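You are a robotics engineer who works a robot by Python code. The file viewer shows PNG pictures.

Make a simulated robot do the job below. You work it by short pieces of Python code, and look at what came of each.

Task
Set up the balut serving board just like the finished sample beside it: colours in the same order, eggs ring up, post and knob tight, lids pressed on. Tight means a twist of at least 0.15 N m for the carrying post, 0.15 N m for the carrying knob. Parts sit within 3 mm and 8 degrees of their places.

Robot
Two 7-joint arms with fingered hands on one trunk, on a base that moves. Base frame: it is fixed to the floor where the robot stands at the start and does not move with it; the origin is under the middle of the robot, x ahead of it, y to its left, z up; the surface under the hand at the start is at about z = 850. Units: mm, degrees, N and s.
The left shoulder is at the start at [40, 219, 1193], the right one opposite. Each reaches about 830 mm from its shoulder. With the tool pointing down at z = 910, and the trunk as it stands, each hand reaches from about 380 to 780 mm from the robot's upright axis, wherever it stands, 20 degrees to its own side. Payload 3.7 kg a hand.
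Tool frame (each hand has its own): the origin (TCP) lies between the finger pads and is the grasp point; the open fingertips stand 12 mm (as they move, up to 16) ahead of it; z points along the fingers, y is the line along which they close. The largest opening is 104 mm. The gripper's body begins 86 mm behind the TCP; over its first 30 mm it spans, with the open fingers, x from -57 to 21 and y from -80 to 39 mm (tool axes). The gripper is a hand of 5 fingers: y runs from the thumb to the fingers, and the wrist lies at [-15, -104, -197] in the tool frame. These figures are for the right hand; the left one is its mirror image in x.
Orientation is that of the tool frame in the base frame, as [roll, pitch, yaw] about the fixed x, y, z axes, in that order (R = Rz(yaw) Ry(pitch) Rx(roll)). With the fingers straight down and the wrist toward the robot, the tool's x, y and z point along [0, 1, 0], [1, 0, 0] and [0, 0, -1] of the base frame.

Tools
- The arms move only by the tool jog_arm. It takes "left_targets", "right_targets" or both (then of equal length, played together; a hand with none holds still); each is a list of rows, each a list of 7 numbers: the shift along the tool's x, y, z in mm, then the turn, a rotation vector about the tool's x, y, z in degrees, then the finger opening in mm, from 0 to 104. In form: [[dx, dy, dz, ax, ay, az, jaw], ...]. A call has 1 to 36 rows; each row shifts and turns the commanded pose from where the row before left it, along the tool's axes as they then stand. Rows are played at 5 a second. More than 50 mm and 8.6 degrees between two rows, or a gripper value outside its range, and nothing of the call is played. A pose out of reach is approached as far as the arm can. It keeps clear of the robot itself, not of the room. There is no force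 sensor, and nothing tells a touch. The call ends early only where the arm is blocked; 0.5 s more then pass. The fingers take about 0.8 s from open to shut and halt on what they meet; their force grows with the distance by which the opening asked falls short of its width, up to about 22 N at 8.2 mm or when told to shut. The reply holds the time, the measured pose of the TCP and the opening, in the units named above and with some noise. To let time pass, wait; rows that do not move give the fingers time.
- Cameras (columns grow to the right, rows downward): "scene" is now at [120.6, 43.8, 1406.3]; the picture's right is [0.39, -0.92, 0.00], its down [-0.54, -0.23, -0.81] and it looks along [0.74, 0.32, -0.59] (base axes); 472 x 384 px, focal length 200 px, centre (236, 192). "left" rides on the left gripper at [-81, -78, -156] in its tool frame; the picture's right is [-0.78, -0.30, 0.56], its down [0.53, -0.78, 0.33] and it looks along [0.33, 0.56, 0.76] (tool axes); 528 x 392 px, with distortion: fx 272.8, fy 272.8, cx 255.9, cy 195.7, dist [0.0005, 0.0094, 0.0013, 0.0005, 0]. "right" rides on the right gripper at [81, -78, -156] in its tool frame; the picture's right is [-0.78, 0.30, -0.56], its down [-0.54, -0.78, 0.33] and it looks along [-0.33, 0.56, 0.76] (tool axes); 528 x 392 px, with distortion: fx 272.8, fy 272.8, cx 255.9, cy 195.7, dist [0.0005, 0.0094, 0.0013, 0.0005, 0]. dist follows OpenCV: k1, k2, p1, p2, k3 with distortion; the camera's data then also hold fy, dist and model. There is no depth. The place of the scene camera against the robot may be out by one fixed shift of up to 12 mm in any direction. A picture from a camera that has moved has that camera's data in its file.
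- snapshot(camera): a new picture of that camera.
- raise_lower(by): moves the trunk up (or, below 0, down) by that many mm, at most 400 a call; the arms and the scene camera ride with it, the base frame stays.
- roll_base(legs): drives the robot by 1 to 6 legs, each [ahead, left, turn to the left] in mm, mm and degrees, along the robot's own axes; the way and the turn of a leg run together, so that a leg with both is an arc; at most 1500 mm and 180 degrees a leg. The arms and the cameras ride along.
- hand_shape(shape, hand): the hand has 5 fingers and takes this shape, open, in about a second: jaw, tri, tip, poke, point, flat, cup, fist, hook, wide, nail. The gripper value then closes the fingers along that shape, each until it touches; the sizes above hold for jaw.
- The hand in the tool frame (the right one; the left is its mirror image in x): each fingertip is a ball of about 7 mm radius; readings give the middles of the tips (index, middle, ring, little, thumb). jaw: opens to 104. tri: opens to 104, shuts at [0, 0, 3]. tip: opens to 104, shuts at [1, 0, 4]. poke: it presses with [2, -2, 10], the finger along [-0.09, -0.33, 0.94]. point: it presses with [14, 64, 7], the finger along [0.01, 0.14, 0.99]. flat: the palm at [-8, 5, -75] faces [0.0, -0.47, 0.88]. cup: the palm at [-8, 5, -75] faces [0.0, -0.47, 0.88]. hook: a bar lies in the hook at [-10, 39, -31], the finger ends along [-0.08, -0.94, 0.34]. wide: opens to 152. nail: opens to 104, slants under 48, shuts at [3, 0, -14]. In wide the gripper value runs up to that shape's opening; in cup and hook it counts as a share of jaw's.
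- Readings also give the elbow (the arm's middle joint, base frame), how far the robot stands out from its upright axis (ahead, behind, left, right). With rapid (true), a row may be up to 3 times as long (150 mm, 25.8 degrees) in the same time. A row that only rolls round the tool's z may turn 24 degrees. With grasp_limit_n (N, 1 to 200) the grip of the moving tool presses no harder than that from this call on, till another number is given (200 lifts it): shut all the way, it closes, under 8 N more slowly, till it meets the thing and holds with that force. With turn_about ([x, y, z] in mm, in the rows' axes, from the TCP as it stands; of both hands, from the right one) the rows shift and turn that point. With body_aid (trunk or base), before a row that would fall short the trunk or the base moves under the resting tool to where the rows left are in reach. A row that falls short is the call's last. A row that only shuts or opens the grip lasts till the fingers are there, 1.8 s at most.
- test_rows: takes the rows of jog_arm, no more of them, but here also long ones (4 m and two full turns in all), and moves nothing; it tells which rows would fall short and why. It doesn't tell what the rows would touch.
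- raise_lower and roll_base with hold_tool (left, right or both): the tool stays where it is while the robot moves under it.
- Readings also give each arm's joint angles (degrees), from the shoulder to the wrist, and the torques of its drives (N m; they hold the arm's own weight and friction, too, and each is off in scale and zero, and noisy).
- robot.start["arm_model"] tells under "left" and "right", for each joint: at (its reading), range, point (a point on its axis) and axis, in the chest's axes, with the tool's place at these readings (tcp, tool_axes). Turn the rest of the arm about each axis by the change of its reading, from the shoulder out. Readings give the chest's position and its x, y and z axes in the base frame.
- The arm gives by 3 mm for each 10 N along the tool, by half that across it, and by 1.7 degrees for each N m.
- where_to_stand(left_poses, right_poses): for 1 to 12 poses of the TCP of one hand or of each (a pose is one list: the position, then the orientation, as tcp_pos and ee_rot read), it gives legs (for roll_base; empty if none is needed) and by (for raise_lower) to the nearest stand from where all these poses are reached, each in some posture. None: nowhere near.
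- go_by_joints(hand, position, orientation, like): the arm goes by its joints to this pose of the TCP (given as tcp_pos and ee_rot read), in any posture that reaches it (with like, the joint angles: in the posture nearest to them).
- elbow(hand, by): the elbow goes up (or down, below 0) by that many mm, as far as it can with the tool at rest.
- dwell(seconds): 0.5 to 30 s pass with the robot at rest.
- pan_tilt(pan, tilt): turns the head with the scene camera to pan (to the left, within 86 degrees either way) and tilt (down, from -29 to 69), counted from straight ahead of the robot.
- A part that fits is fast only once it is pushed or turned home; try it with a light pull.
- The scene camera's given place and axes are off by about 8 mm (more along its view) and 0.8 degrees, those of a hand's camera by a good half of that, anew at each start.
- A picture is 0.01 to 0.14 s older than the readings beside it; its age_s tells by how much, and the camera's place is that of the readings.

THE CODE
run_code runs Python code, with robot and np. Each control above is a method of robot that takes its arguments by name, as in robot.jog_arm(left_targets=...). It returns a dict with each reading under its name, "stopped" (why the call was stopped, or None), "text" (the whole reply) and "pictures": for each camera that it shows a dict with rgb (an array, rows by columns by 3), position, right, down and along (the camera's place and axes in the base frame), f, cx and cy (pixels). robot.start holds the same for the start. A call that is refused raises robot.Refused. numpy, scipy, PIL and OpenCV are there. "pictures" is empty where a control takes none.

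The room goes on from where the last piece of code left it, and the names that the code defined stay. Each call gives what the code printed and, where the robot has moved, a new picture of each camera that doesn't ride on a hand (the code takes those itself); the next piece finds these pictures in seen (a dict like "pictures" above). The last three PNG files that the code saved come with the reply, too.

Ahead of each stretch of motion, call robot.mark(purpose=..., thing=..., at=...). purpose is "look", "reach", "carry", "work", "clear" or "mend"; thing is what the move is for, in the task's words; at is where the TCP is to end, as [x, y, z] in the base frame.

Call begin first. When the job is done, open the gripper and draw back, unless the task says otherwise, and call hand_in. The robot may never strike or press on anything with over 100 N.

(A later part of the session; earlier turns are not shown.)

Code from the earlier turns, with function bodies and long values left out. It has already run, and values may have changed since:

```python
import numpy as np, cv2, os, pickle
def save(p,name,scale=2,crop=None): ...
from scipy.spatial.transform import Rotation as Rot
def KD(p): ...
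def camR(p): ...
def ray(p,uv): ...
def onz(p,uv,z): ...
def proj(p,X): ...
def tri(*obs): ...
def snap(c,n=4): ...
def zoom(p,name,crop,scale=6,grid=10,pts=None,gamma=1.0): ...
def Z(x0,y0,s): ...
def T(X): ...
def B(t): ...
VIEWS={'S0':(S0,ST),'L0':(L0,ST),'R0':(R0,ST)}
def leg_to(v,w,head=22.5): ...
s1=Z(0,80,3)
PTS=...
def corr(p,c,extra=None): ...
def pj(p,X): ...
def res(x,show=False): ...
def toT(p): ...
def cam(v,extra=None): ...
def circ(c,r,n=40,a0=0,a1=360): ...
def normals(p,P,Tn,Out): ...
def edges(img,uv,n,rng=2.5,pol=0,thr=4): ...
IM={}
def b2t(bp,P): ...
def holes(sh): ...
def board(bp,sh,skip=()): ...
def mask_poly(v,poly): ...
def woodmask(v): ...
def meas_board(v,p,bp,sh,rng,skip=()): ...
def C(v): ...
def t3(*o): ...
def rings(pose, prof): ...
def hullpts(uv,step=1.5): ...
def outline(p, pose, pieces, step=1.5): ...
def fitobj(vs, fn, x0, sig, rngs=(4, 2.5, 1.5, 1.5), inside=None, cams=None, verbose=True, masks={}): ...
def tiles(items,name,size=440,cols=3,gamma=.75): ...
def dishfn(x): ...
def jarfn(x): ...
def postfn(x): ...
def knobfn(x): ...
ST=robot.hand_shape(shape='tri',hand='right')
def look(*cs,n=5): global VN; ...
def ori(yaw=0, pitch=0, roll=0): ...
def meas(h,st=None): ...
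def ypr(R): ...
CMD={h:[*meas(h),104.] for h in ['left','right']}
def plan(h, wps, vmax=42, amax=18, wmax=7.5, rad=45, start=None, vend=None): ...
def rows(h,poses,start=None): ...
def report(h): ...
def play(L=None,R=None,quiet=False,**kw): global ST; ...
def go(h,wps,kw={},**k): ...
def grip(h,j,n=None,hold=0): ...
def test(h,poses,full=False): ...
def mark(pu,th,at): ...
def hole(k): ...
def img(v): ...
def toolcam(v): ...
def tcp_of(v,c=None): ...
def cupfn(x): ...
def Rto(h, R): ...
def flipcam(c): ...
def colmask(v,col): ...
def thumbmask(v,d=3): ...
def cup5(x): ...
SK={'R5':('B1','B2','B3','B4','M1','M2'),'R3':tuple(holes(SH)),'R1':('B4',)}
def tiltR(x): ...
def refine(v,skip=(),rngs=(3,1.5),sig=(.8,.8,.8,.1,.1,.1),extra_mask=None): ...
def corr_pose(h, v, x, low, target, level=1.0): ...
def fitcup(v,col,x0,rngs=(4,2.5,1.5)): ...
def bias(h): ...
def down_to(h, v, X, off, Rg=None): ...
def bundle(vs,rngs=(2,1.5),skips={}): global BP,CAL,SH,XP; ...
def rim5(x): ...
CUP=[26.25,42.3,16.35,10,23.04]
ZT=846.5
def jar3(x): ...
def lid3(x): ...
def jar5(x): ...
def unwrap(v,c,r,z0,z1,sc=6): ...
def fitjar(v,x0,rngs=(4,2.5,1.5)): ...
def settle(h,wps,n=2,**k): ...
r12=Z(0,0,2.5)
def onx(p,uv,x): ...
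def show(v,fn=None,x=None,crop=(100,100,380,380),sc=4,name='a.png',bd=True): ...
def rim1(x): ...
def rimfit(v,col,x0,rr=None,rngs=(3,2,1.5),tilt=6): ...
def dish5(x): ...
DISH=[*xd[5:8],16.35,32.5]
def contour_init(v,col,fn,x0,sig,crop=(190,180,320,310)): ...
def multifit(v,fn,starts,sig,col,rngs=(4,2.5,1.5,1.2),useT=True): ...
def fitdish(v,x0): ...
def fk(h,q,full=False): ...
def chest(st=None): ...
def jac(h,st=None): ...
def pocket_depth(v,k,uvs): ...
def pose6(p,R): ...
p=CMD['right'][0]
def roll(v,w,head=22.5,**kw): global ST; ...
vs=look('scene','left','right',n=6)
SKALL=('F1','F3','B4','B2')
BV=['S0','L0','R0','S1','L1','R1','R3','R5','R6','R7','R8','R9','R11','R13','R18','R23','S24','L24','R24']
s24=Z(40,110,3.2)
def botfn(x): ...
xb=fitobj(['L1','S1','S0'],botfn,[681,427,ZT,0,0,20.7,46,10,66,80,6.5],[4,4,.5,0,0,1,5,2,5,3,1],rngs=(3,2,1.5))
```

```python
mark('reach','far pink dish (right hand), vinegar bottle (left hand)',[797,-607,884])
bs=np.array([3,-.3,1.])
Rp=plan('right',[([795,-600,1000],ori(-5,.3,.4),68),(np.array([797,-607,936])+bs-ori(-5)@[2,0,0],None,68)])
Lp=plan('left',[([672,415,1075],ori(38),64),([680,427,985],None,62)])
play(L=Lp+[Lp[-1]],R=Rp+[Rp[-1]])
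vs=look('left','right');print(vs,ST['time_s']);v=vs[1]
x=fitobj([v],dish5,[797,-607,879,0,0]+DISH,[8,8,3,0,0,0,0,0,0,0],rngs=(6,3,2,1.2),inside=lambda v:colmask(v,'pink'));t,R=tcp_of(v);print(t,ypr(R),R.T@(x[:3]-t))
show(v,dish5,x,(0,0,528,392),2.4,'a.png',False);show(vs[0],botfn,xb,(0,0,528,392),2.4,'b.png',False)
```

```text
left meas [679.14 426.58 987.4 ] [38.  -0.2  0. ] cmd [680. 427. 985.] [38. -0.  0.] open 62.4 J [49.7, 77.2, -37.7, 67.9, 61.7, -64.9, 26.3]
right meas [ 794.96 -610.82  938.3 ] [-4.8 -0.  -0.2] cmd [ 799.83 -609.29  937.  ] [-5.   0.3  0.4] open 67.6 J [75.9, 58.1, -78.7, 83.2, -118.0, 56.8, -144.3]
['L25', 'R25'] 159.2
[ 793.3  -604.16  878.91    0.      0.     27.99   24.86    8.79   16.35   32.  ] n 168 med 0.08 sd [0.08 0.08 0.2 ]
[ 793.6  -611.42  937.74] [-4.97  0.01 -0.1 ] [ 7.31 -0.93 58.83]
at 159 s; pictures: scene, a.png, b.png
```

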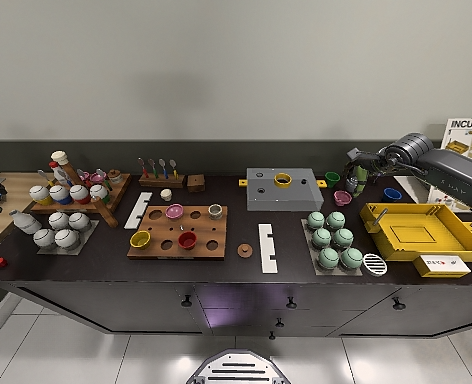

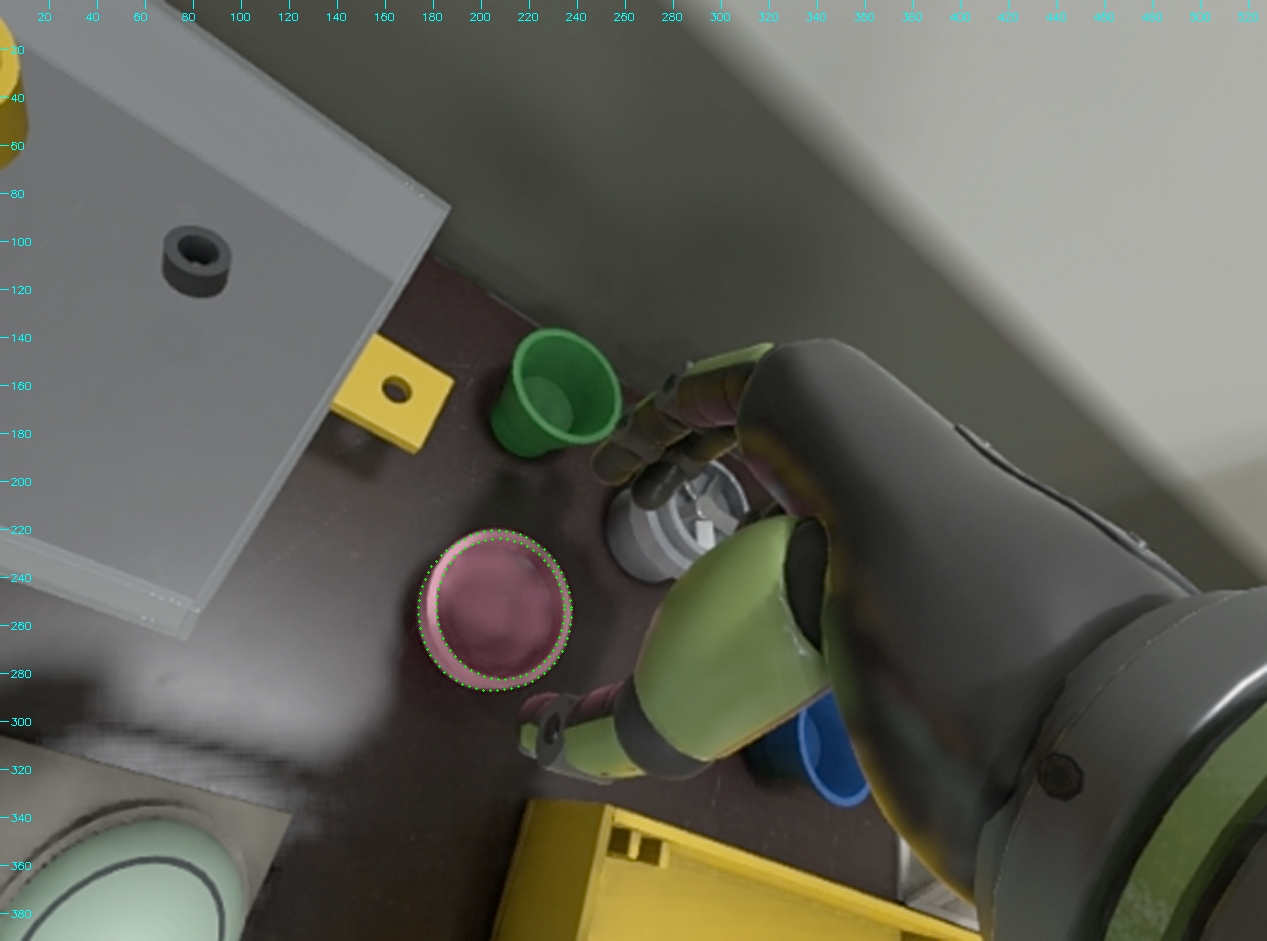

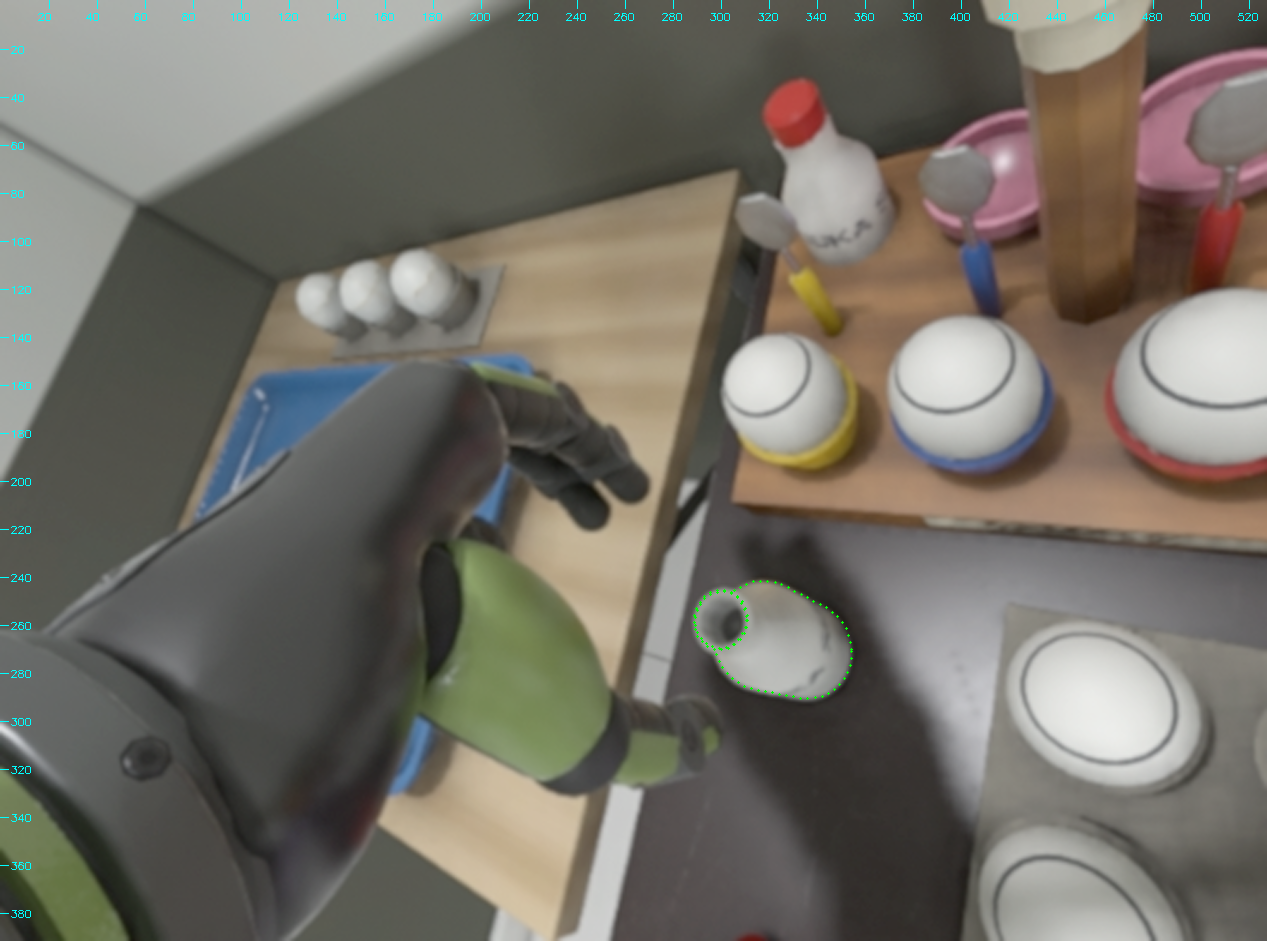

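```python
xg=fitobj([v,'R17','R12'],rim5,[885,-592,888.5,0,0,CUP[0],CUP[4]],[8,8,2,0,0,0,0],rngs=(4,2,1.2),inside=lambda v:colmask(v,'green'))
xbl=fitobj([v,'S0'],rim5,[798,-770,888.5,0,0,CUP[0],CUP[4]],[8,8,1,0,0,0,0],rngs=(4,2,1.2),inside=lambda v:colmask(v,'blue'),masks={v:thumbmask(v)})
p=down_to('right',v,x[:3],[1.5,0,3.5])
go('right',[(p+[0,0,25],None,68),(p,None,68,15)])
grip('right',0,6)
v=look('right');t,R=tcp_of(v);x=fitdish(v,t+R@[1.5,0,3]);print(R.T@(x[:3]-t))
show(v,dish5,x,(180,170,320,310),6,bd=False)
```

```text
[ 887.76 -593.2   890.47    0.      0.     26.25   23.04] n 301 med 0.38 sd [0.14 0.11 0.12]
[ 797.06 -772.27  889.04    0.      0.     26.25   23.04] n 113 med 0.10 sd [0.16 0.71 0.61]
right meas [ 795.   -604.98  880.1 ] [-4.8 -0.  -0.2] cmd [ 799.4  -603.52  881.66] [-5.   0.3  0.4] open 67.6 J [70.1, 56.1, -80.4, 80.9, -122.5, 50.3, -141.0]
right meas [ 795.04 -604.89  880.3 ] [-4.8 -0.  -0.2] cmd [ 799.4  -603.52  881.66] [-5.   0.3  0.4] open 49.4 J [70.1, 56.2, -80.3, 80.9, -122.5, 50.3, -141.0]
tips [[9.5, 29.5, 4.2], [-8.5, 30.7, 4.6], [-25.1, -6.7, -57.1], [-35.0, -7.7, -63.4], [0.0, -34.4, 3.9]]
144 [ 792.81 -604.08  877.72    0.2    -1.01   27.99   24.86    8.79   16.35   32.  ]
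143 [ 792.82 -604.09  877.7     0.22   -1.06   27.99   24.86    8.79   16.35   32.  ]
142 [ 792.53 -603.85  878.33    0.36   -0.56   27.99   24.86    8.79   16.35   32.  ]
[ 1.37 -1.52  1.49]
at 166 s; pictures: scene, a.png
```

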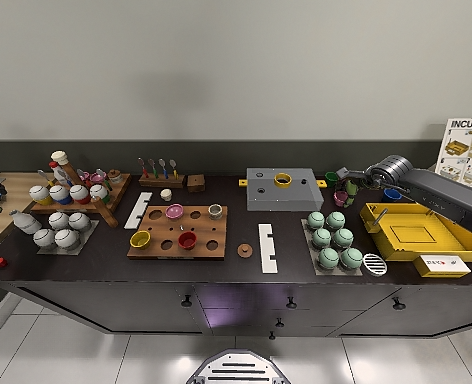

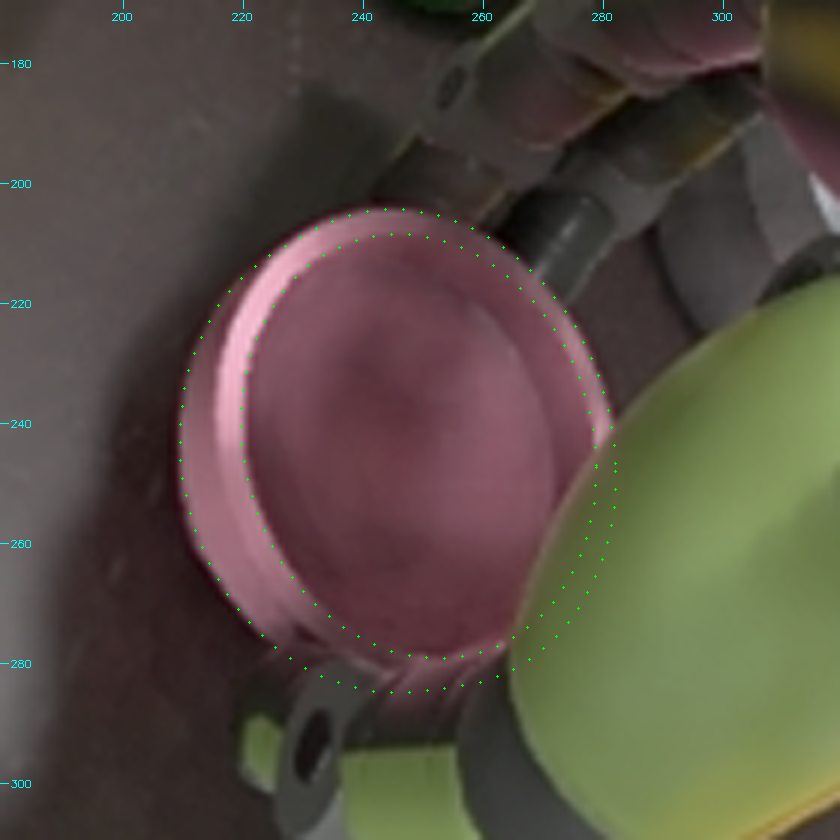

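```python
off=np.array([1.4,-1.5,1.]);Rg=ori(18,.3,.4)
tgt=hole('B3')+[0,0,DISH[4]+6]-Rg@off+[3,0,1.5]
mark('carry','pink dish',tgt-[0,0,18])
p=CMD['right'][0]
settle('right',[(p+[0,0,110],None,0),(tgt+[0,0,70],Rg,0),(tgt,None,0,28)])
v=look('right');SKALL=('F1','F3','B4','B2','B3');SK[v]=SKALL;refine(v,SK[v]);t,R=tcp_of(v)
x=fitdish(v,t+R@off);print(R.T@(x[:3]-t))
p,Rg=corr_pose('right',v,x,[0,0,-DISH[4]],hole('B3'))
show(v,dish5,x)
```

```text
STOPPED/OFF time_s: 174.1
left_tcp_pos: [464.0, 654.0, 987.4]
left_ee_rot: [-179.8, 0.0, 150.5]
left_opening: 62.4
left_shape: tri
left_fingertips: [[-8.4, 38.0, 3.9], [9.4, 38.1, 4.2], [25.0, -6.8, -56.2], [35.6, -8.5, -62.1], [-0.6, -38.0, 2.8]]
left_joint angles: [49.6, 77.5, -37.7, 68.6, 61.7, -65.1, 26.8]
left_joint torques: [6.52, 12.81, 4.67, 1.63, -0.16, 0.95, 0.03]
left_elbow: [175.1, 382.5, 1147.9]
right_tcp_pos: [752.5, 100.4, 975.9]
right_ee_rot: [179.8, 0.5, 125.8]
right_opening: 48.4
right_shape: tri
right_fingertips: [[9.5, 29.5, 4.2], [-8.3, 29.9, 4.2], [-25.4, -5.1, -66.4], [-37.0, -6.0, -70.8], [-0.2, -35.3, 2.5]]
right_joint angles: [83.2, 13.6, -84.1, 91.0, -130.4, 78.2, -114.4]
right_joint torques: [19.87, 0.23, 7.99, 0.37, -0.36, -0.3, 0.02]
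right_elbow: [701.3, -267.8, 1154.9]
right joints allow a turn about the tool's z of: [90.0, -40.0]
trunk travel left (down, up): [-427.0, 44.0]
robot x, y, heading: [270.4, -146.6, 22.4]
stands out: [606.0, 325.0, 732.0, 331.0]
chest position: [272.7, -143.0, 1188.0]
chest axes: [[0.9249, 0.3801, -0.0024], [-0.3801, 0.9249, -0.0029], [0.0011, 0.0036, 1.0]]
head pan, tilt: [0.0, 44.9]
right meas [ 733.64 -195.21  975.9 ] [13.3  0.2 -0.5] cmd [ 736.57 -195.11  983.51] [13.62  0.3   0.4 ] open 48.4 J [83.2, 13.6, -84.1, 91.0, -130.4, 78.2, -114.4]
Traceback (most recent call last):
  File "code53", line 6, in <module>
    settle('right',[(p+[0,0,110],None,0),(tgt+[0,0,70],Rg,0),(tgt,None,0,28)])
    ~~~~~~^^^^^^^^^^^^^^^^^^^^^^^^^^^^^^^^^^^^^^^^^^^^^^^^^^^^^^^^^^^^^^^^^^^^
  File "code32", line 3, in settle
    ps=plan(h,wps,**k);play(**{h[0].upper():ps+[ps[-1]]*n})
                       ~~~~^^^^^^^^^^^^^^^^^^^^^^^^^^^^^^^^
  File "code13", line 43, in play
    print('STOPPED/OFF',ST['text']);[report(h) for h in d];raise RuntimeError('stopped')
                                                           ^^^^^^^^^^^^^^^^^^^^^^^^^^^^^
RuntimeError: stopped
at 174 s; pictures: scene
```

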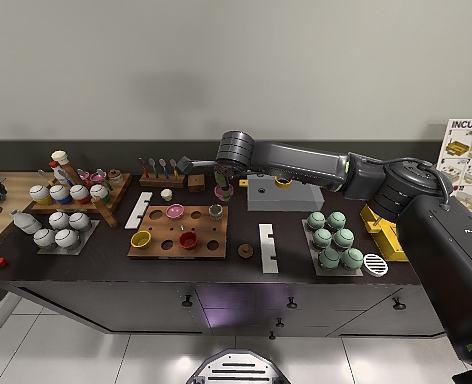

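```python
_plan=plan
def plan(h,wps,vmax=40.,**k): return _plan(h,[tuple(w[:3])+((float(w[3]),) if len(w)>3 else ()) for w in wps],vmax=float(vmax),**{'amax':12.,**k})
def play(L=None,R=None,quiet=False,tol=13,**kw):
    global ST
    d={h:list(x) for h,x in (('left',L),('right',R)) if x};n=max(len(x) for x in d.values())
    for h in d: d[h]+=[d[h][-1]]*(n-len(d[h]))
    for i in range(0,n,36):
        ST=robot.jog_arm(**{h+'_targets':rows(h,x[i:i+36]) for h,x in d.items()},**kw)
        for h,x in d.items(): CMD[h]=list(x[i:i+36][-1])
        if ST['stopped'] or any(np.linalg.norm(meas(h)[0]-CMD[h][0])>tol for h in d):
            print('STOPPED/OFF',ST['text']);[report(h) for h in d];raise RuntimeError('stopped')
    if not quiet:
        print(n,'rows, t',ST['time_s'],'trunk',ST['trunk travel left (down, up)'])
        for h in d: report(h)
settle('right',[(tgt+[0,0,60],Rg,0),(tgt,None,0,22)])
v=look('right');SKALL=('F1','F3','B4','B2','B3');SK[v]=SKALL;refine(v,SK[v]);t,R=tcp_of(v)
x=fitdish(v,t+R@off);print(R.T@(x[:3]-t))
p,Rg=corr_pose('right',v,x,[0,0,-DISH[4]],hole('B3'))
show(v,dish5,x)
```

```text
11 rows, t 176.6 trunk [-427.0, 44.0]
right meas [ 721.18 -100.65  901.7 ] [17.8 -0.  -0.5] cmd [721.8  -99.13 911.59] [18.   0.3  0.4] open 48.8 J [76.6, -2.0, -89.6, 75.6, -137.0, 70.5, -113.6]
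R27 board pts 144 med 0.16 [-0.34  0.42 -0.48 -0.05 -0.   -0.04]
197 [717.36 -98.8  900.77  -0.11  -0.26  27.99  24.86   8.79  16.35  32.  ]
197 [717.59 -98.86 900.38   0.05  -0.46  27.99  24.86   8.79  16.35  32.  ]
196 [717.35 -98.8  900.78  -0.08  -0.25  27.99  24.86   8.79  16.35  32.  ]
[ 1.57 -2.54  0.72]
foot [717.5  -98.86 868.77] err [ 0.55 -0.61 -2.32] move [-0.41  0.55  2.31]
at 177 s; pictures: scene, a.png
```

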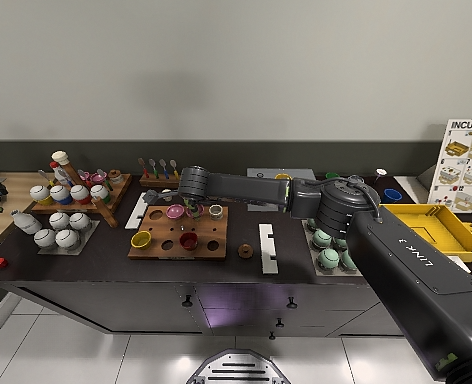

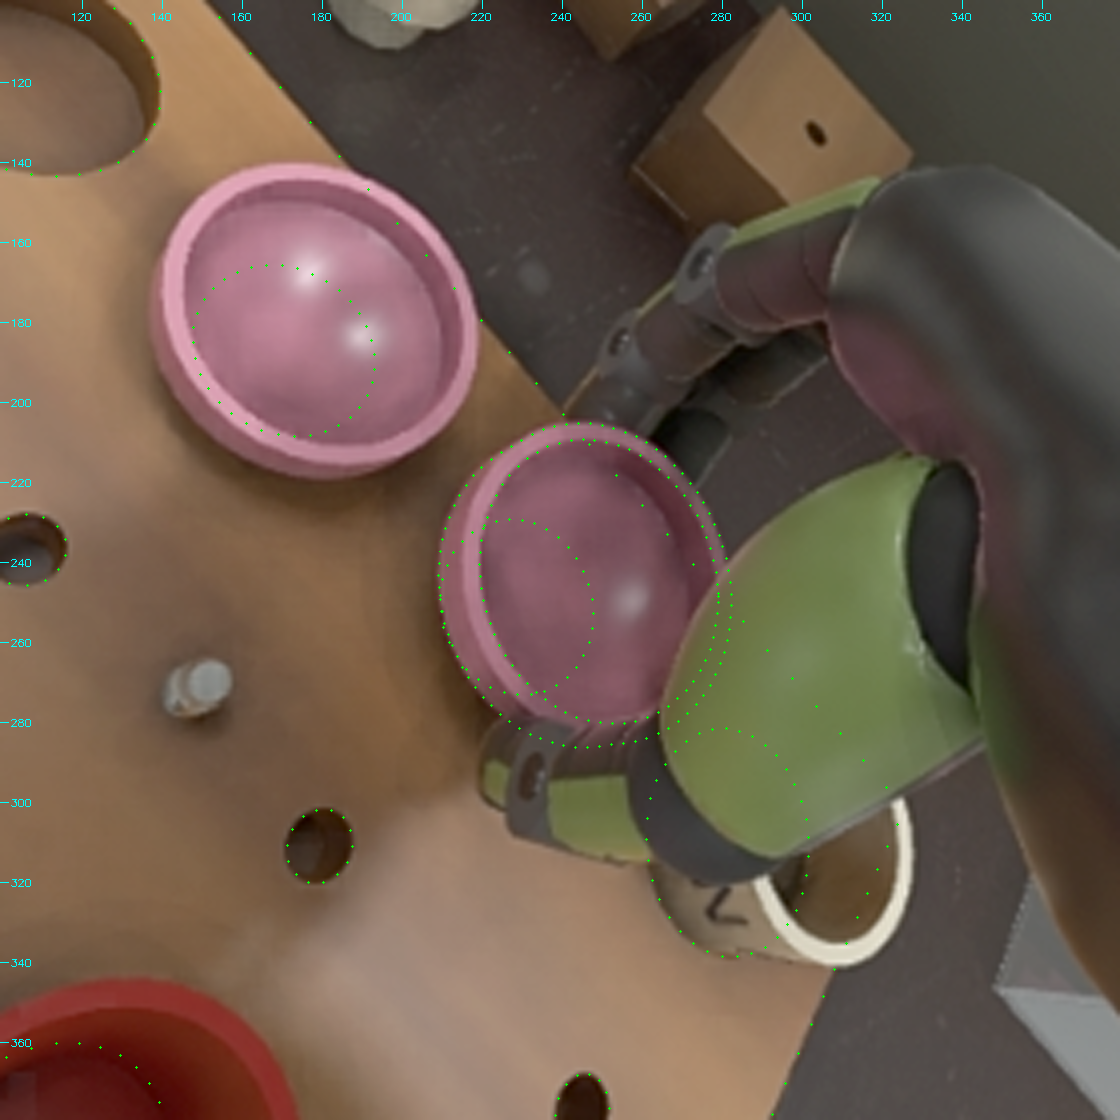

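```python
print(ST['chest position'],ST['right_joint torques'])
p=CMD['right'][0]+[-.3,.4,-9.6]
settle('right',[(p,None,0,5)],1)
v=look('right');SK[v]=SKALL;refine(v,SK[v]);t,R=tcp_of(v)
x=fitdish(v,t+R@[1.5,-2.5,.7]);print(R.T@(x[:3]-t),x[:3]-hole('B3'),ST['right_joint torques'],ST['chest position'])
```

```text
[272.4, -143.2, 1190.4] [20.09, -1.83, 7.44, 1.24, -0.41, -0.22, 0.03]
4 rows, t 177.6 trunk [-427.0, 44.0]
right meas [718.67 -99.39 893.8 ] [17.8 -0.  -0.5] cmd [721.5  -98.73 901.99] [18.   0.3  0.4] open 48.5 J [76.0, -2.0, -90.2, 75.6, -137.7, 70.0, -113.0]
R28 board pts 142 med 0.15 [ 0.55  0.8  -0.42 -0.01 -0.03 -0.02]
189 [715.54 -98.38 893.75  -0.41  -0.11  27.99  24.86   8.79  16.35  32.  ]
189 [715.51 -98.37 893.8   -0.45  -0.08  27.99  24.86   8.79  16.35  32.  ]
187 [715.45 -98.36 893.88  -0.36  -0.05  27.99  24.86   8.79  16.35  32.  ]
[ 1.86 -2.67  0.32] [-1.41 -0.13 22.65] [19.85, -3.09, 7.12, 0.55, -0.31, -0.17, 0.02] [272.5, -143.2, 1190.4]
at 178 s; pictures: scene
```

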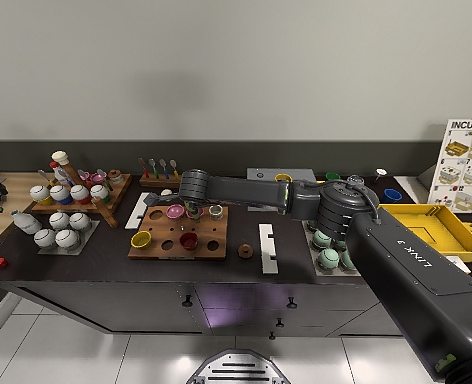

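```python
z24=Z(0,0,2.4)
print('wall',onz(C('R25'),z24(440,257),ZT),onz(C('R25'),z24(538,322),ZT),onz(C('R24'),z24(400,215),ZT))
xg=fitobj(['R25'],rim5,[885,-592,888.5,0,0,CUP[0],CUP[4]],[8,8,1,0,0,0,0],rngs=(4,2,1.2),inside=lambda v:colmask(v,'green'))
p,Rg,_=CMD['right']
mark('clear','pink dish',p+[0,0,60])
play(R=[(p+[.5,0,-1.8],Rg,0),(p+[.5,0,-1.8],Rg,54),(p+[.5,0,-1.8],Rg,66),(p+[.5,0,-1.8],Rg,68)])
mark('reach','green egg cup',[*xg[:2],884])
settle('right',[(p+[0,0,95],None,68),([xg[0]-22,xg[1]+8,1000],ori(-28,.3,.3),67),([xg[0]-9,xg[1]+2,948],None,67)],1)
vs=look('scene','right');v=vs[1];t,R=tcp_of(v)
x=fitobj([v],cup5,[*xg[:3],0,0]+CUP,[8,8,1.5,0,0,0,0,0,0,0],rngs=(5,3,2,1.2),inside=lambda v:colmask(v,'green'));print(t,ypr(R),R.T@(x[:3]-t))
show(v,cup5,x,(0,0,528,392),2.4,'a.png',False)
```

```text
wall [ 946.4  -529.29  846.5 ] [ 946.2  -584.67  846.5 ] [ 955.22 -177.65  846.5 ]
[ 888.46 -597.06  887.97    0.      0.     26.25   23.04] n 143 med 0.06 sd [0.26 0.15 0.32]
4 rows, t 179.5 trunk [-427.0, 44.0]
right meas [718.89 -99.37 892.3 ] [17.8 -0.  -0.5] cmd [722.   -98.73 900.19] [18.   0.3  0.4] open 68.8 J [75.9, -2.1, -90.3, 75.4, -137.8, 69.9, -113.0]
22 rows, t 184.4 trunk [-427.0, 44.0]
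right meas [ 876.69 -596.17  946.5 ] [-27.99   0.9   -0.4 ] cmd [ 879.46 -595.06  948.  ] [-28.    0.3   0.3] open 67.0 J [83.4, 38.7, -86.2, 59.5, -125.4, 63.7, -123.3]
[ 889.96 -596.99  889.13    0.      0.     26.25   42.3    16.35   10.     23.04] n 187 med 0.09 sd [0.07 0.12 0.23]
[ 875.99 -596.56  946.98] [-28.03   0.66  -0.34] [ 6.53 11.87 57.96]
at 184 s; pictures: scene, a.png
```

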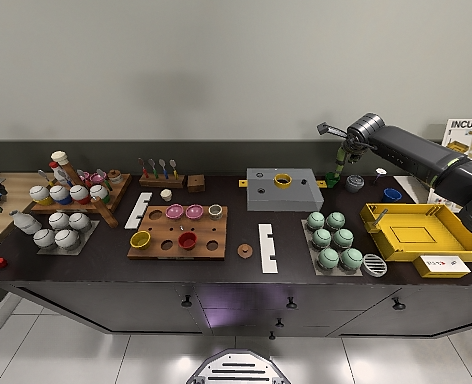

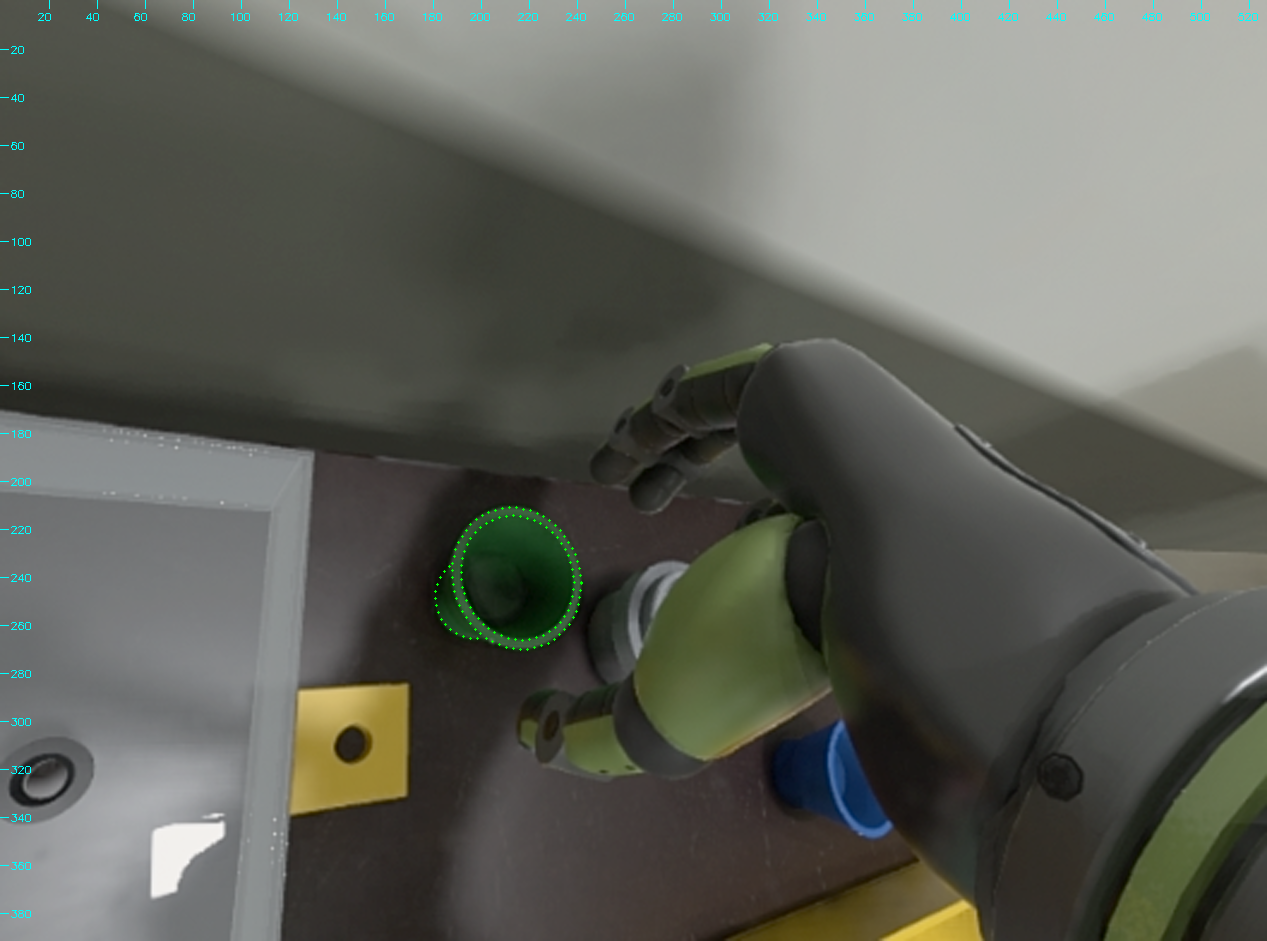

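```python
print('wall',onz(C(v),z24(400,462),ZT),onz(C(v),z24(700,497),ZT),'tab',onz(C(v),z24(408,684),901),onz(C(v),z24(408,797),901))
xbl=fitobj([v],cup5,[797,-772,889,0,0]+CUP,[8,8,1,0,0,0,0,0,0,0],rngs=(4,2,1.2),inside=lambda v:colmask(v,'blue'),masks={v:thumbmask(v)})
Rm=ori(-40);p=down_to('right',v,x[:3],[1.5,2,-3],Rm)
go('right',[(p+[-2,0,28],Rto('right',Rm),67),(p,None,67,14)])
print(ST['right_joint torques'])
grip('right',0,8)
v=look('right');t,R=tcp_of(v);x=fitobj([v],cup5,[*(t+R@[1.5,1,-4]),0,0]+CUP,[8,8,8,5,5,0,0,0,0,0],rngs=(5,3,2,1.2),inside=lambda v:colmask(v,'green'));print(R.T@(x[:3]-t))
show(v,cup5,x,(160,130,360,330),5,bd=False)
```

```text
wall [ 946.89 -566.48  846.5 ] [ 947.26 -736.49  846.5 ] tab [ 853.97 -551.59  901.  ] [ 823.77 -551.6   901.  ]
[ 799.14 -773.08  889.19    0.      0.     26.25   42.3    16.35   10.     23.04] n 84 med 0.12 sd [0.2  0.85 0.69]
6 rows, t 186.1 trunk [-427.0, 44.0]
right meas [ 886.87 -596.93  885.9 ] [-40.3  -0.3  -0.2] cmd [ 890.94 -595.35  887.14] [-40.   -0.6   0.7] open 67.0 J [78.7, 30.0, -87.8, 46.0, -128.8, 62.8, -112.6]
[23.22, 2.91, 5.49, -0.48, -0.33, -0.16, 0.09]
1 rows, t 187.6 trunk [-427.0, 44.0]
right meas [ 886.77 -597.43  886.2 ] [-40.4  -0.3  -0.2] cmd [ 890.94 -595.35  887.14] [-40.   -0.6   0.7] open 39.9 J [78.7, 30.1, -87.8, 46.0, -128.8, 62.9, -112.6]
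tips [[9.7, 25.8, 4.4], [-8.3, 24.2, 3.4], [-24.6, -6.9, -57.2], [-36.2, -9.0, -62.6], [-0.2, -30.5, 2.7]]
[ 887.92 -595.65  889.62    0.8    -0.21   26.25   42.3    16.35   10.     23.04] n 119 med 0.07 sd [0.06 0.16 0.24 0.16 0.21]
[ 2.66 -1.06 -3.19]
at 188 s; pictures: scene, a.png
```

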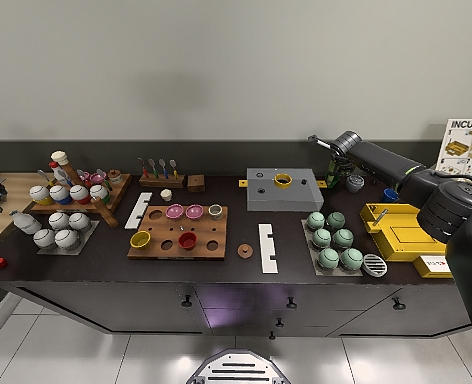

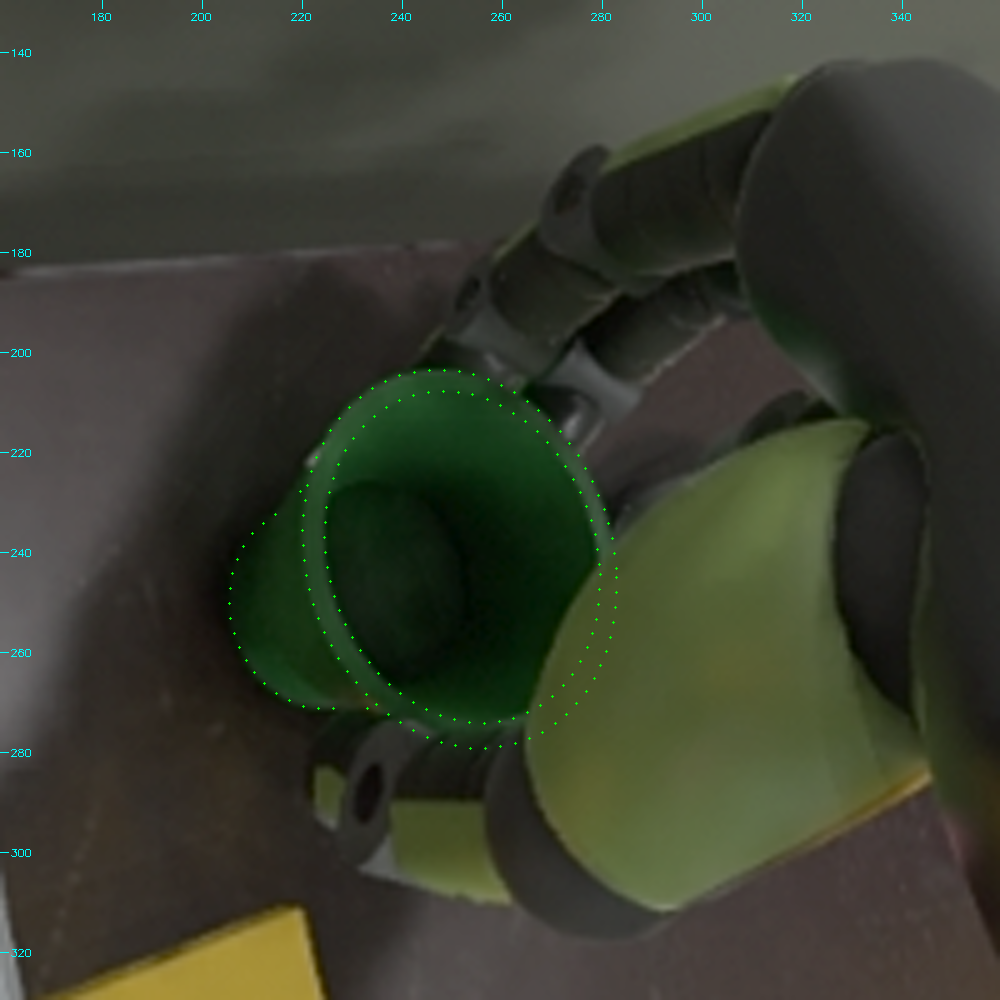

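```python
off=np.array([2.5,0,-4.5]);Rg=ori(15,.3,.5)
tgt=hole('F4')+[0,0,CUP[1]+20]-Rg@off+[3,0,3]
mark('carry','green egg cup',tgt-[0,0,35])
p=CMD['right'][0]
settle('right',[(p+[-5,0,115],None,0),(tgt+[10,-15,62],Rg,0),(tgt,None,0,28)])
SKALL=('F1','F3','F4','B4','B2','B3')
def fitcup(v,col,x0,tl=((0,0),)): return multifit(v,cup5,[[*x0[:3],a,b]+CUP for a,b in tl],[8,8,8,8,8,0,0,0,0,0],col,rngs=(5,3,2,1.2))
v=look('right');SK[v]=SKALL;refine(v,SK[v]);t,R=tcp_of(v)
x=fitcup(v,'green',t+R@off,((0,0),(3,0),(0,-3)));print(R.T@(x[:3]-t))
p,Rg=corr_pose('right',v,x,[0,0,-CUP[1]],hole('F4'))
show(v,cup5,x)
```

```text
23 rows, t 192.4 trunk [-427.0, 44.0]
right meas [ 606.46 -165.69  924.3 ] [14.5  0.2  0.1] cmd [ 610.31 -165.92  931.87] [15.   0.3  0.5] open 38.4 J [80.0, 10.7, -94.1, 111.5, -138.6, 86.4, -91.5]
R31 board pts 153 med 0.09 [ 0.81 -0.2   0.57  0.03 -0.05  0.01]
156 [ 606.79 -163.71  922.77   -0.04   -2.19   26.25   42.3    16.35   10.     23.04]
154 [ 606.65 -163.63  923.07   -0.41   -1.93   26.25   42.3    16.35   10.     23.04]
96 [ 606.54 -164.64  925.01    4.04    2.4    26.25   42.3    16.35   10.     23.04]
[1.59 1.24 0.76]
foot [ 608.4  -163.74  880.5 ] err [ 1.75 -0.19  9.41] move [-0.11  0.16 -9.35]
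at 192 s; pictures: scene, a.png
```

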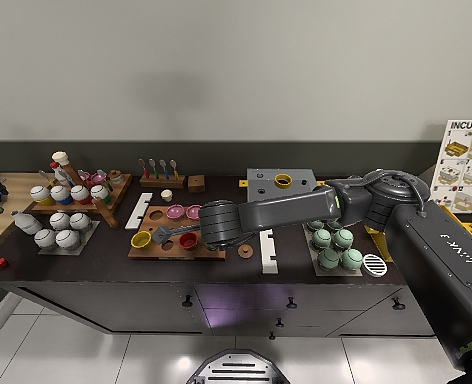

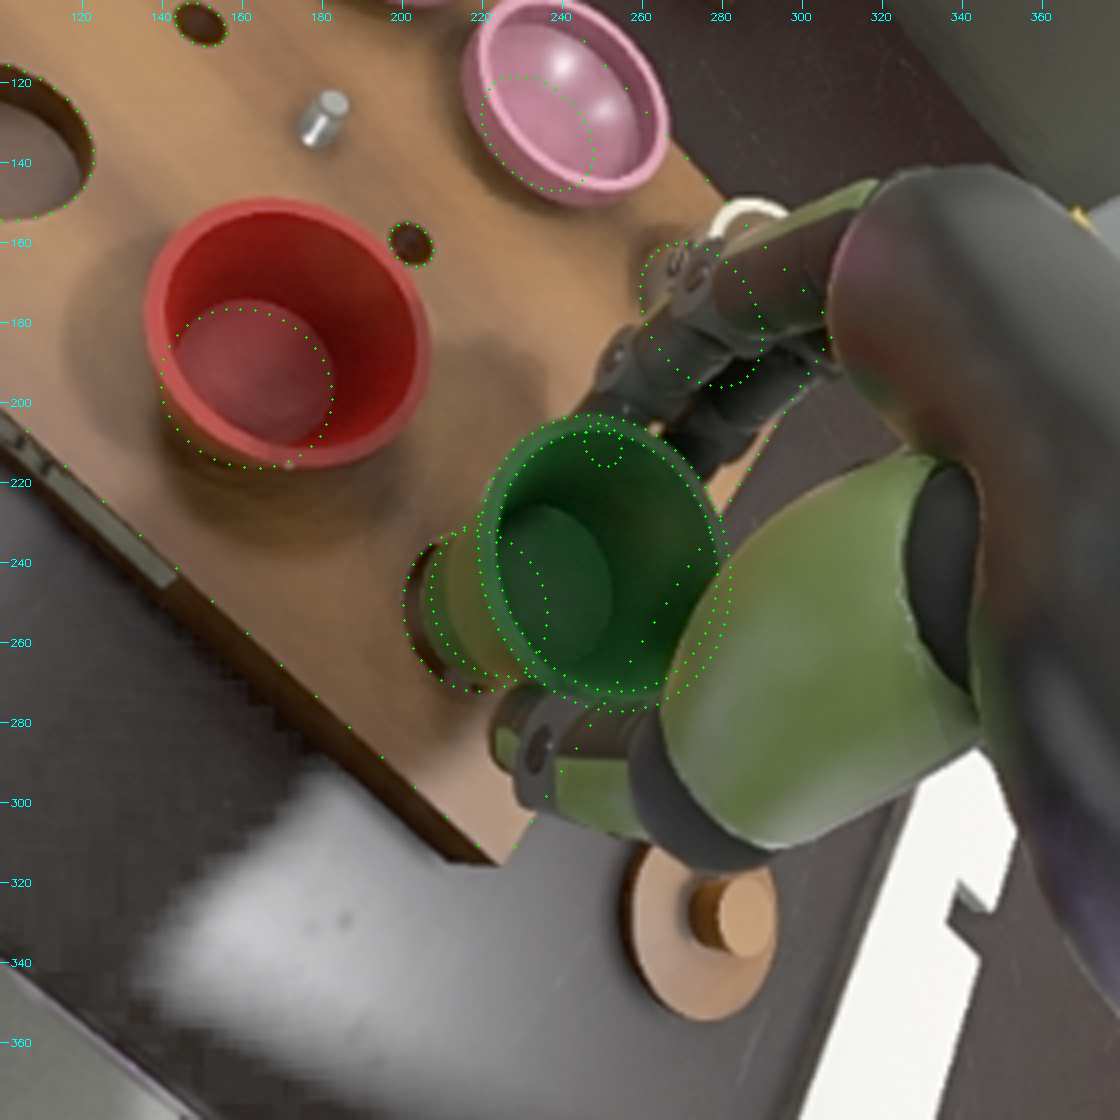

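```python
def greenish(v):
    a=VIEWS[v][0]['rgb'].astype(float);return (a[...,1]>a[...,0]*1.08)&(a[...,1]>a[...,2]*1.02)
def fitgreen(v,x0):
    a=VIEWS[v][0]['rgb'].astype(float)+4;IM[v]=np.dstack([np.log(a[...,1])*70,np.log(a[...,1]/a[...,0])*90,np.log(a[...,1]/a[...,2])*50])
    out=[]
    for dz,a_,b_ in [(0,0,0),(-3,0,0),(3,0,0),(0,2,-2)]:
        out.append(fitobj([v],cup5,[x0[0],x0[1],x0[2]+dz,a_,b_]+CUP,[8,8,8,8,8,0,0,0,0,0],rngs=(3,2,1.2),masks={v:mask_poly(v,[(262,300),(262,270),(272,245),(283,232),(400,232),(400,300)])|mask_poly(v,[(222,272),(262,272),(262,310),(222,310)])}))
    del IM[v];return out
o=fitgreen(v,t+R@[2.5,0,-3]);x=o[0];print(R.T@(x[:3]-t))
show(v,cup5,x,(190,190,300,300),9,bd=False)
```

```text
[ 603.32 -162.64  928.      1.3     0.32   26.25   42.3    16.35   10.     23.04] n 216 med 0.14 sd [0.13 0.05 0.21 0.12 0.1 ]
[ 603.33 -162.64  927.99    1.29    0.32   26.25   42.3    16.35   10.     23.04] n 216 med 0.14 sd [0.13 0.05 0.21 0.12 0.1 ]
[ 602.62 -162.    933.65    2.44    3.01   26.25   42.3    16.35   10.     23.04] n 126 med 0.33 sd [0.18 0.09 0.28 0.16 0.14]
[ 603.33 -162.64  927.98    1.31    0.3    26.25   42.3    16.35   10.     23.04] n 216 med 0.14 sd [0.13 0.05 0.21 0.12 0.1 ]
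[ 3.5  -1.83 -4.48]
at 192 s; pictures: a.png
```

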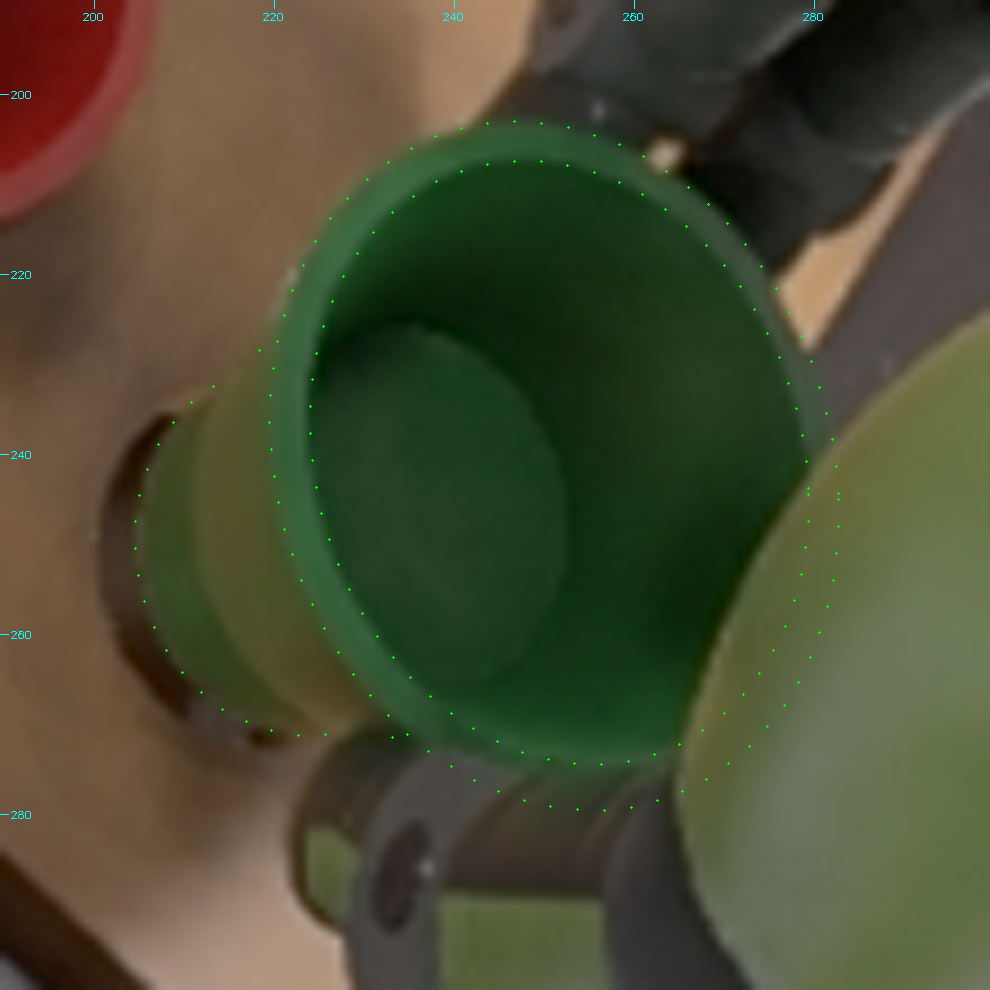

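```python
def medfit(o): o=np.array(o);d=np.linalg.norm(o[:,None,:5]-o[None,:,:5],axis=2).sum(1);return o[np.argmin(d)]
offg=R.T@(x[:3]-t)
p,Rg=corr_pose('right',v,x,[0,0,-CUP[1]],hole('F4')+[0,0,3.5])
settle('right',[(p,Rg,0)],1)
v=look('right');SK[v]=SKALL;refine(v,SK[v]);t,R=tcp_of(v)
x=medfit(fitgreen(v,t+R@offg));print(R.T@(x[:3]-t))
p,Rg=corr_pose('right',v,x,[0,0,-CUP[1]],hole('F4'),level=0)
show(v,cup5,x,(190,190,300,300),6,'b.png')
err=np.linalg.norm((p-CMD['right'][0])[:2])
if err<2:
    settle('right',[(p+[0,0,1],Rg,0,5),(p-[0,0,12.],None,0,7)],1)
    v=look('right');SK[v]=SKALL;refine(v,SK[v]);t,R=tcp_of(v);print('rim by hand pose',t+R@offg-hole('F4'),ST['right_joint torques'])
    show(v,rim5,[*(t+R@offg),0,0,CUP[0],CUP[4]],(190,190,300,300),6)
```

```text
foot [ 603.09 -161.68  885.71] err [-3.56  1.87 11.11] move [  3.35  -1.01 -11.02]
3 rows, t 193.1 trunk [-427.0, 44.0]
right meas [ 611.03 -168.24  913.1 ] [14.6 -0.  -1.6] cmd [ 613.66 -166.93  920.86] [15.01  0.27 -0.83] open 38.4 J [79.5, 10.3, -95.6, 110.1, -139.5, 86.1, -92.0]
R32 board pts 135 med 0.08 [-1.02  0.74  0.97  0.02  0.    0.  ]
[ 607.08 -165.11  917.03   -0.11    0.2    26.25   42.3    16.35   10.     23.04] n 216 med 0.14 sd [0.12 0.05 0.19 0.12 0.09]
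[ 603.86 -163.9   921.46    2.24    1.5    26.25   42.3    16.35   10.     23.04] n 214 med 0.27 sd [0.18 0.07 0.25 0.19 0.13]
[ 607.08 -165.1   917.03   -0.13    0.21   26.25   42.3    16.35   10.     23.04] n 216 med 0.14 sd [0.12 0.05 0.19 0.12 0.09]
[ 607.08 -165.11  917.03   -0.11    0.2    26.25   42.3    16.35   10.     23.04] n 216 med 0.14 sd [0.12 0.05 0.19 0.12 0.09]
[ 3.6  -2.   -4.78]
foot [ 606.93 -165.19  874.73] err [ 0.28 -1.64  3.63] move [-0.28  1.64 -3.63]
4 rows, t 194.4 trunk [-427.0, 44.0]
right meas [ 610.9  -165.15  897.3 ] [14.7 -0.1 -1.5] cmd [ 613.38 -165.29  905.22] [15.01  0.27 -0.83] open 38.3 J [78.2, 9.6, -97.1, 108.5, -141.3, 84.6, -91.6]
R33 board pts 129 med 0.08 [-0.21 -1.23 -0.2  -0.   -0.02  0.04]
rim by hand pose [ 1.28  1.8  30.69] [17.09, -1.02, 7.66, -0.06, -0.66, 0.16, -0.02]
at 194 s; pictures: scene, b.png, a.png
```

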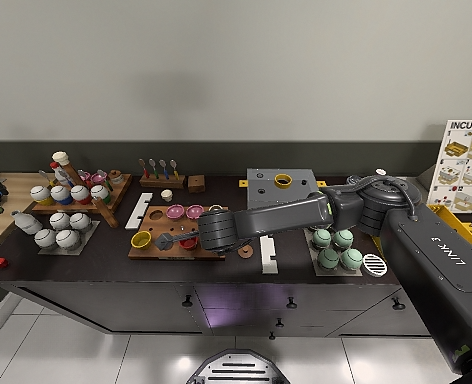

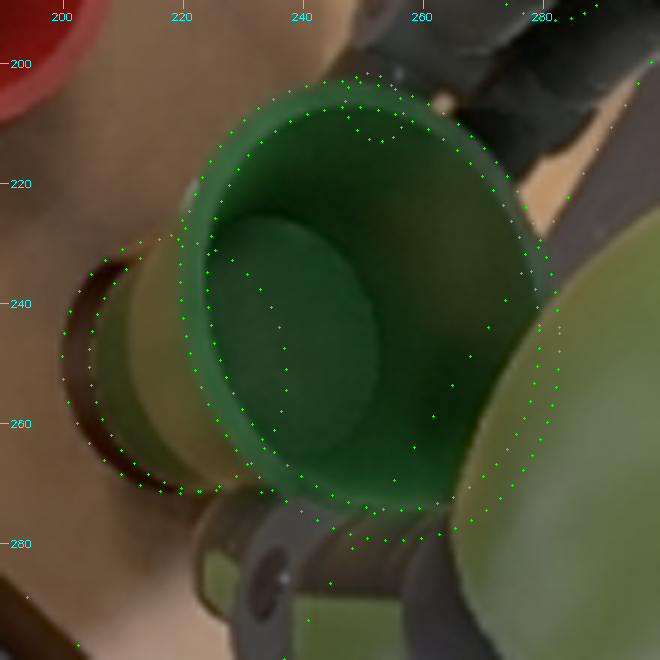

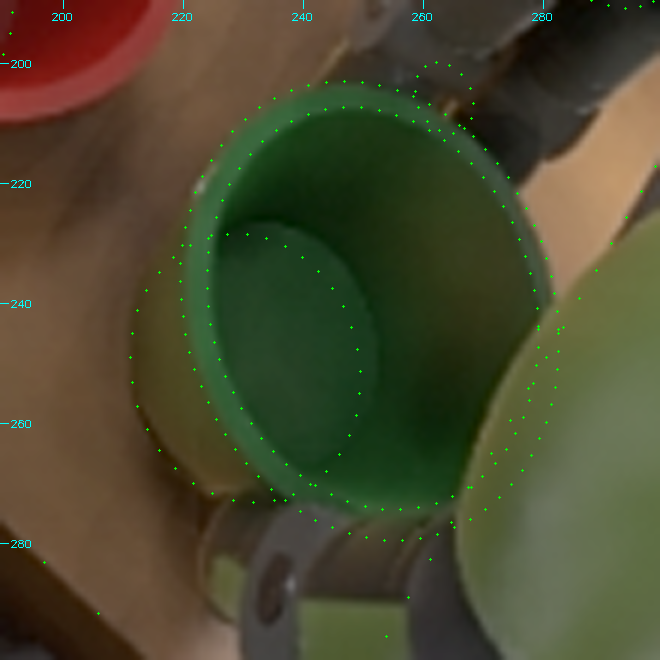

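```python
p,Rg,_=CMD['right']
mark('clear','green egg cup',p+[0,0,60])
grip('right',68)
mark('reach','blue egg cup',[798,-772.5,884])
Rm=ori(-35);q=np.array([798,-772.5,950])+[3.5,1,1]-Rm@[2,1,0]
settle('right',[(p+[0,0,110],None,68),(q+[0,10,75],ori(-35,0,.4),68),(q,None,68)],1)
vs=look('scene','right');v=vs[1];t,R=tcp_of(v)
x=fitobj([v],cup5,[798,-772.5,889,0,0]+CUP,[8,8,1.5,0,0,0,0,0,0,0],rngs=(5,3,2,1.2),inside=lambda v:colmask(v,'blue'));print(t,ypr(R),R.T@(x[:3]-t))
show(v,cup5,x,(0,0,528,392),2.4,'a.png',False)
```

```text
1 rows, t 195.9 trunk [-427.0, 44.0]
right meas [ 612.82 -164.43  897.4 ] [14.4  0.  -1.6] cmd [ 613.38 -165.29  905.22] [15.01  0.27 -0.83] open 67.8 J [78.2, 9.6, -97.1, 108.5, -141.4, 84.7, -91.6]
tips [[7.6, 40.5, 4.7], [-8.5, 40.7, 4.1], [-24.6, -7.1, -56.9], [-37.7, -8.0, -62.0], [-0.1, -42.4, 2.9]]
25 rows, t 201.1 trunk [-427.0, 44.0]
right meas [ 792.24 -773.13  952.2 ] [-35.1   0.3  -0.4] cmd [ 799.53 -772.56  951.  ] [-35.   -0.    0.4] open 67.8 J [79.9, 60.9, -81.6, 65.9, -121.1, 60.1, -132.6]
[ 799.2  -773.08  889.48    0.      0.     26.25   42.3    16.35   10.     23.04] n 180 med 0.06 sd [0.05 0.11 0.22]
[ 792.46 -773.15  952.1 ] [-35.06   0.33  -0.46] [ 4.43  5.12 62.62]
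at 201 s; pictures: scene, a.png
```

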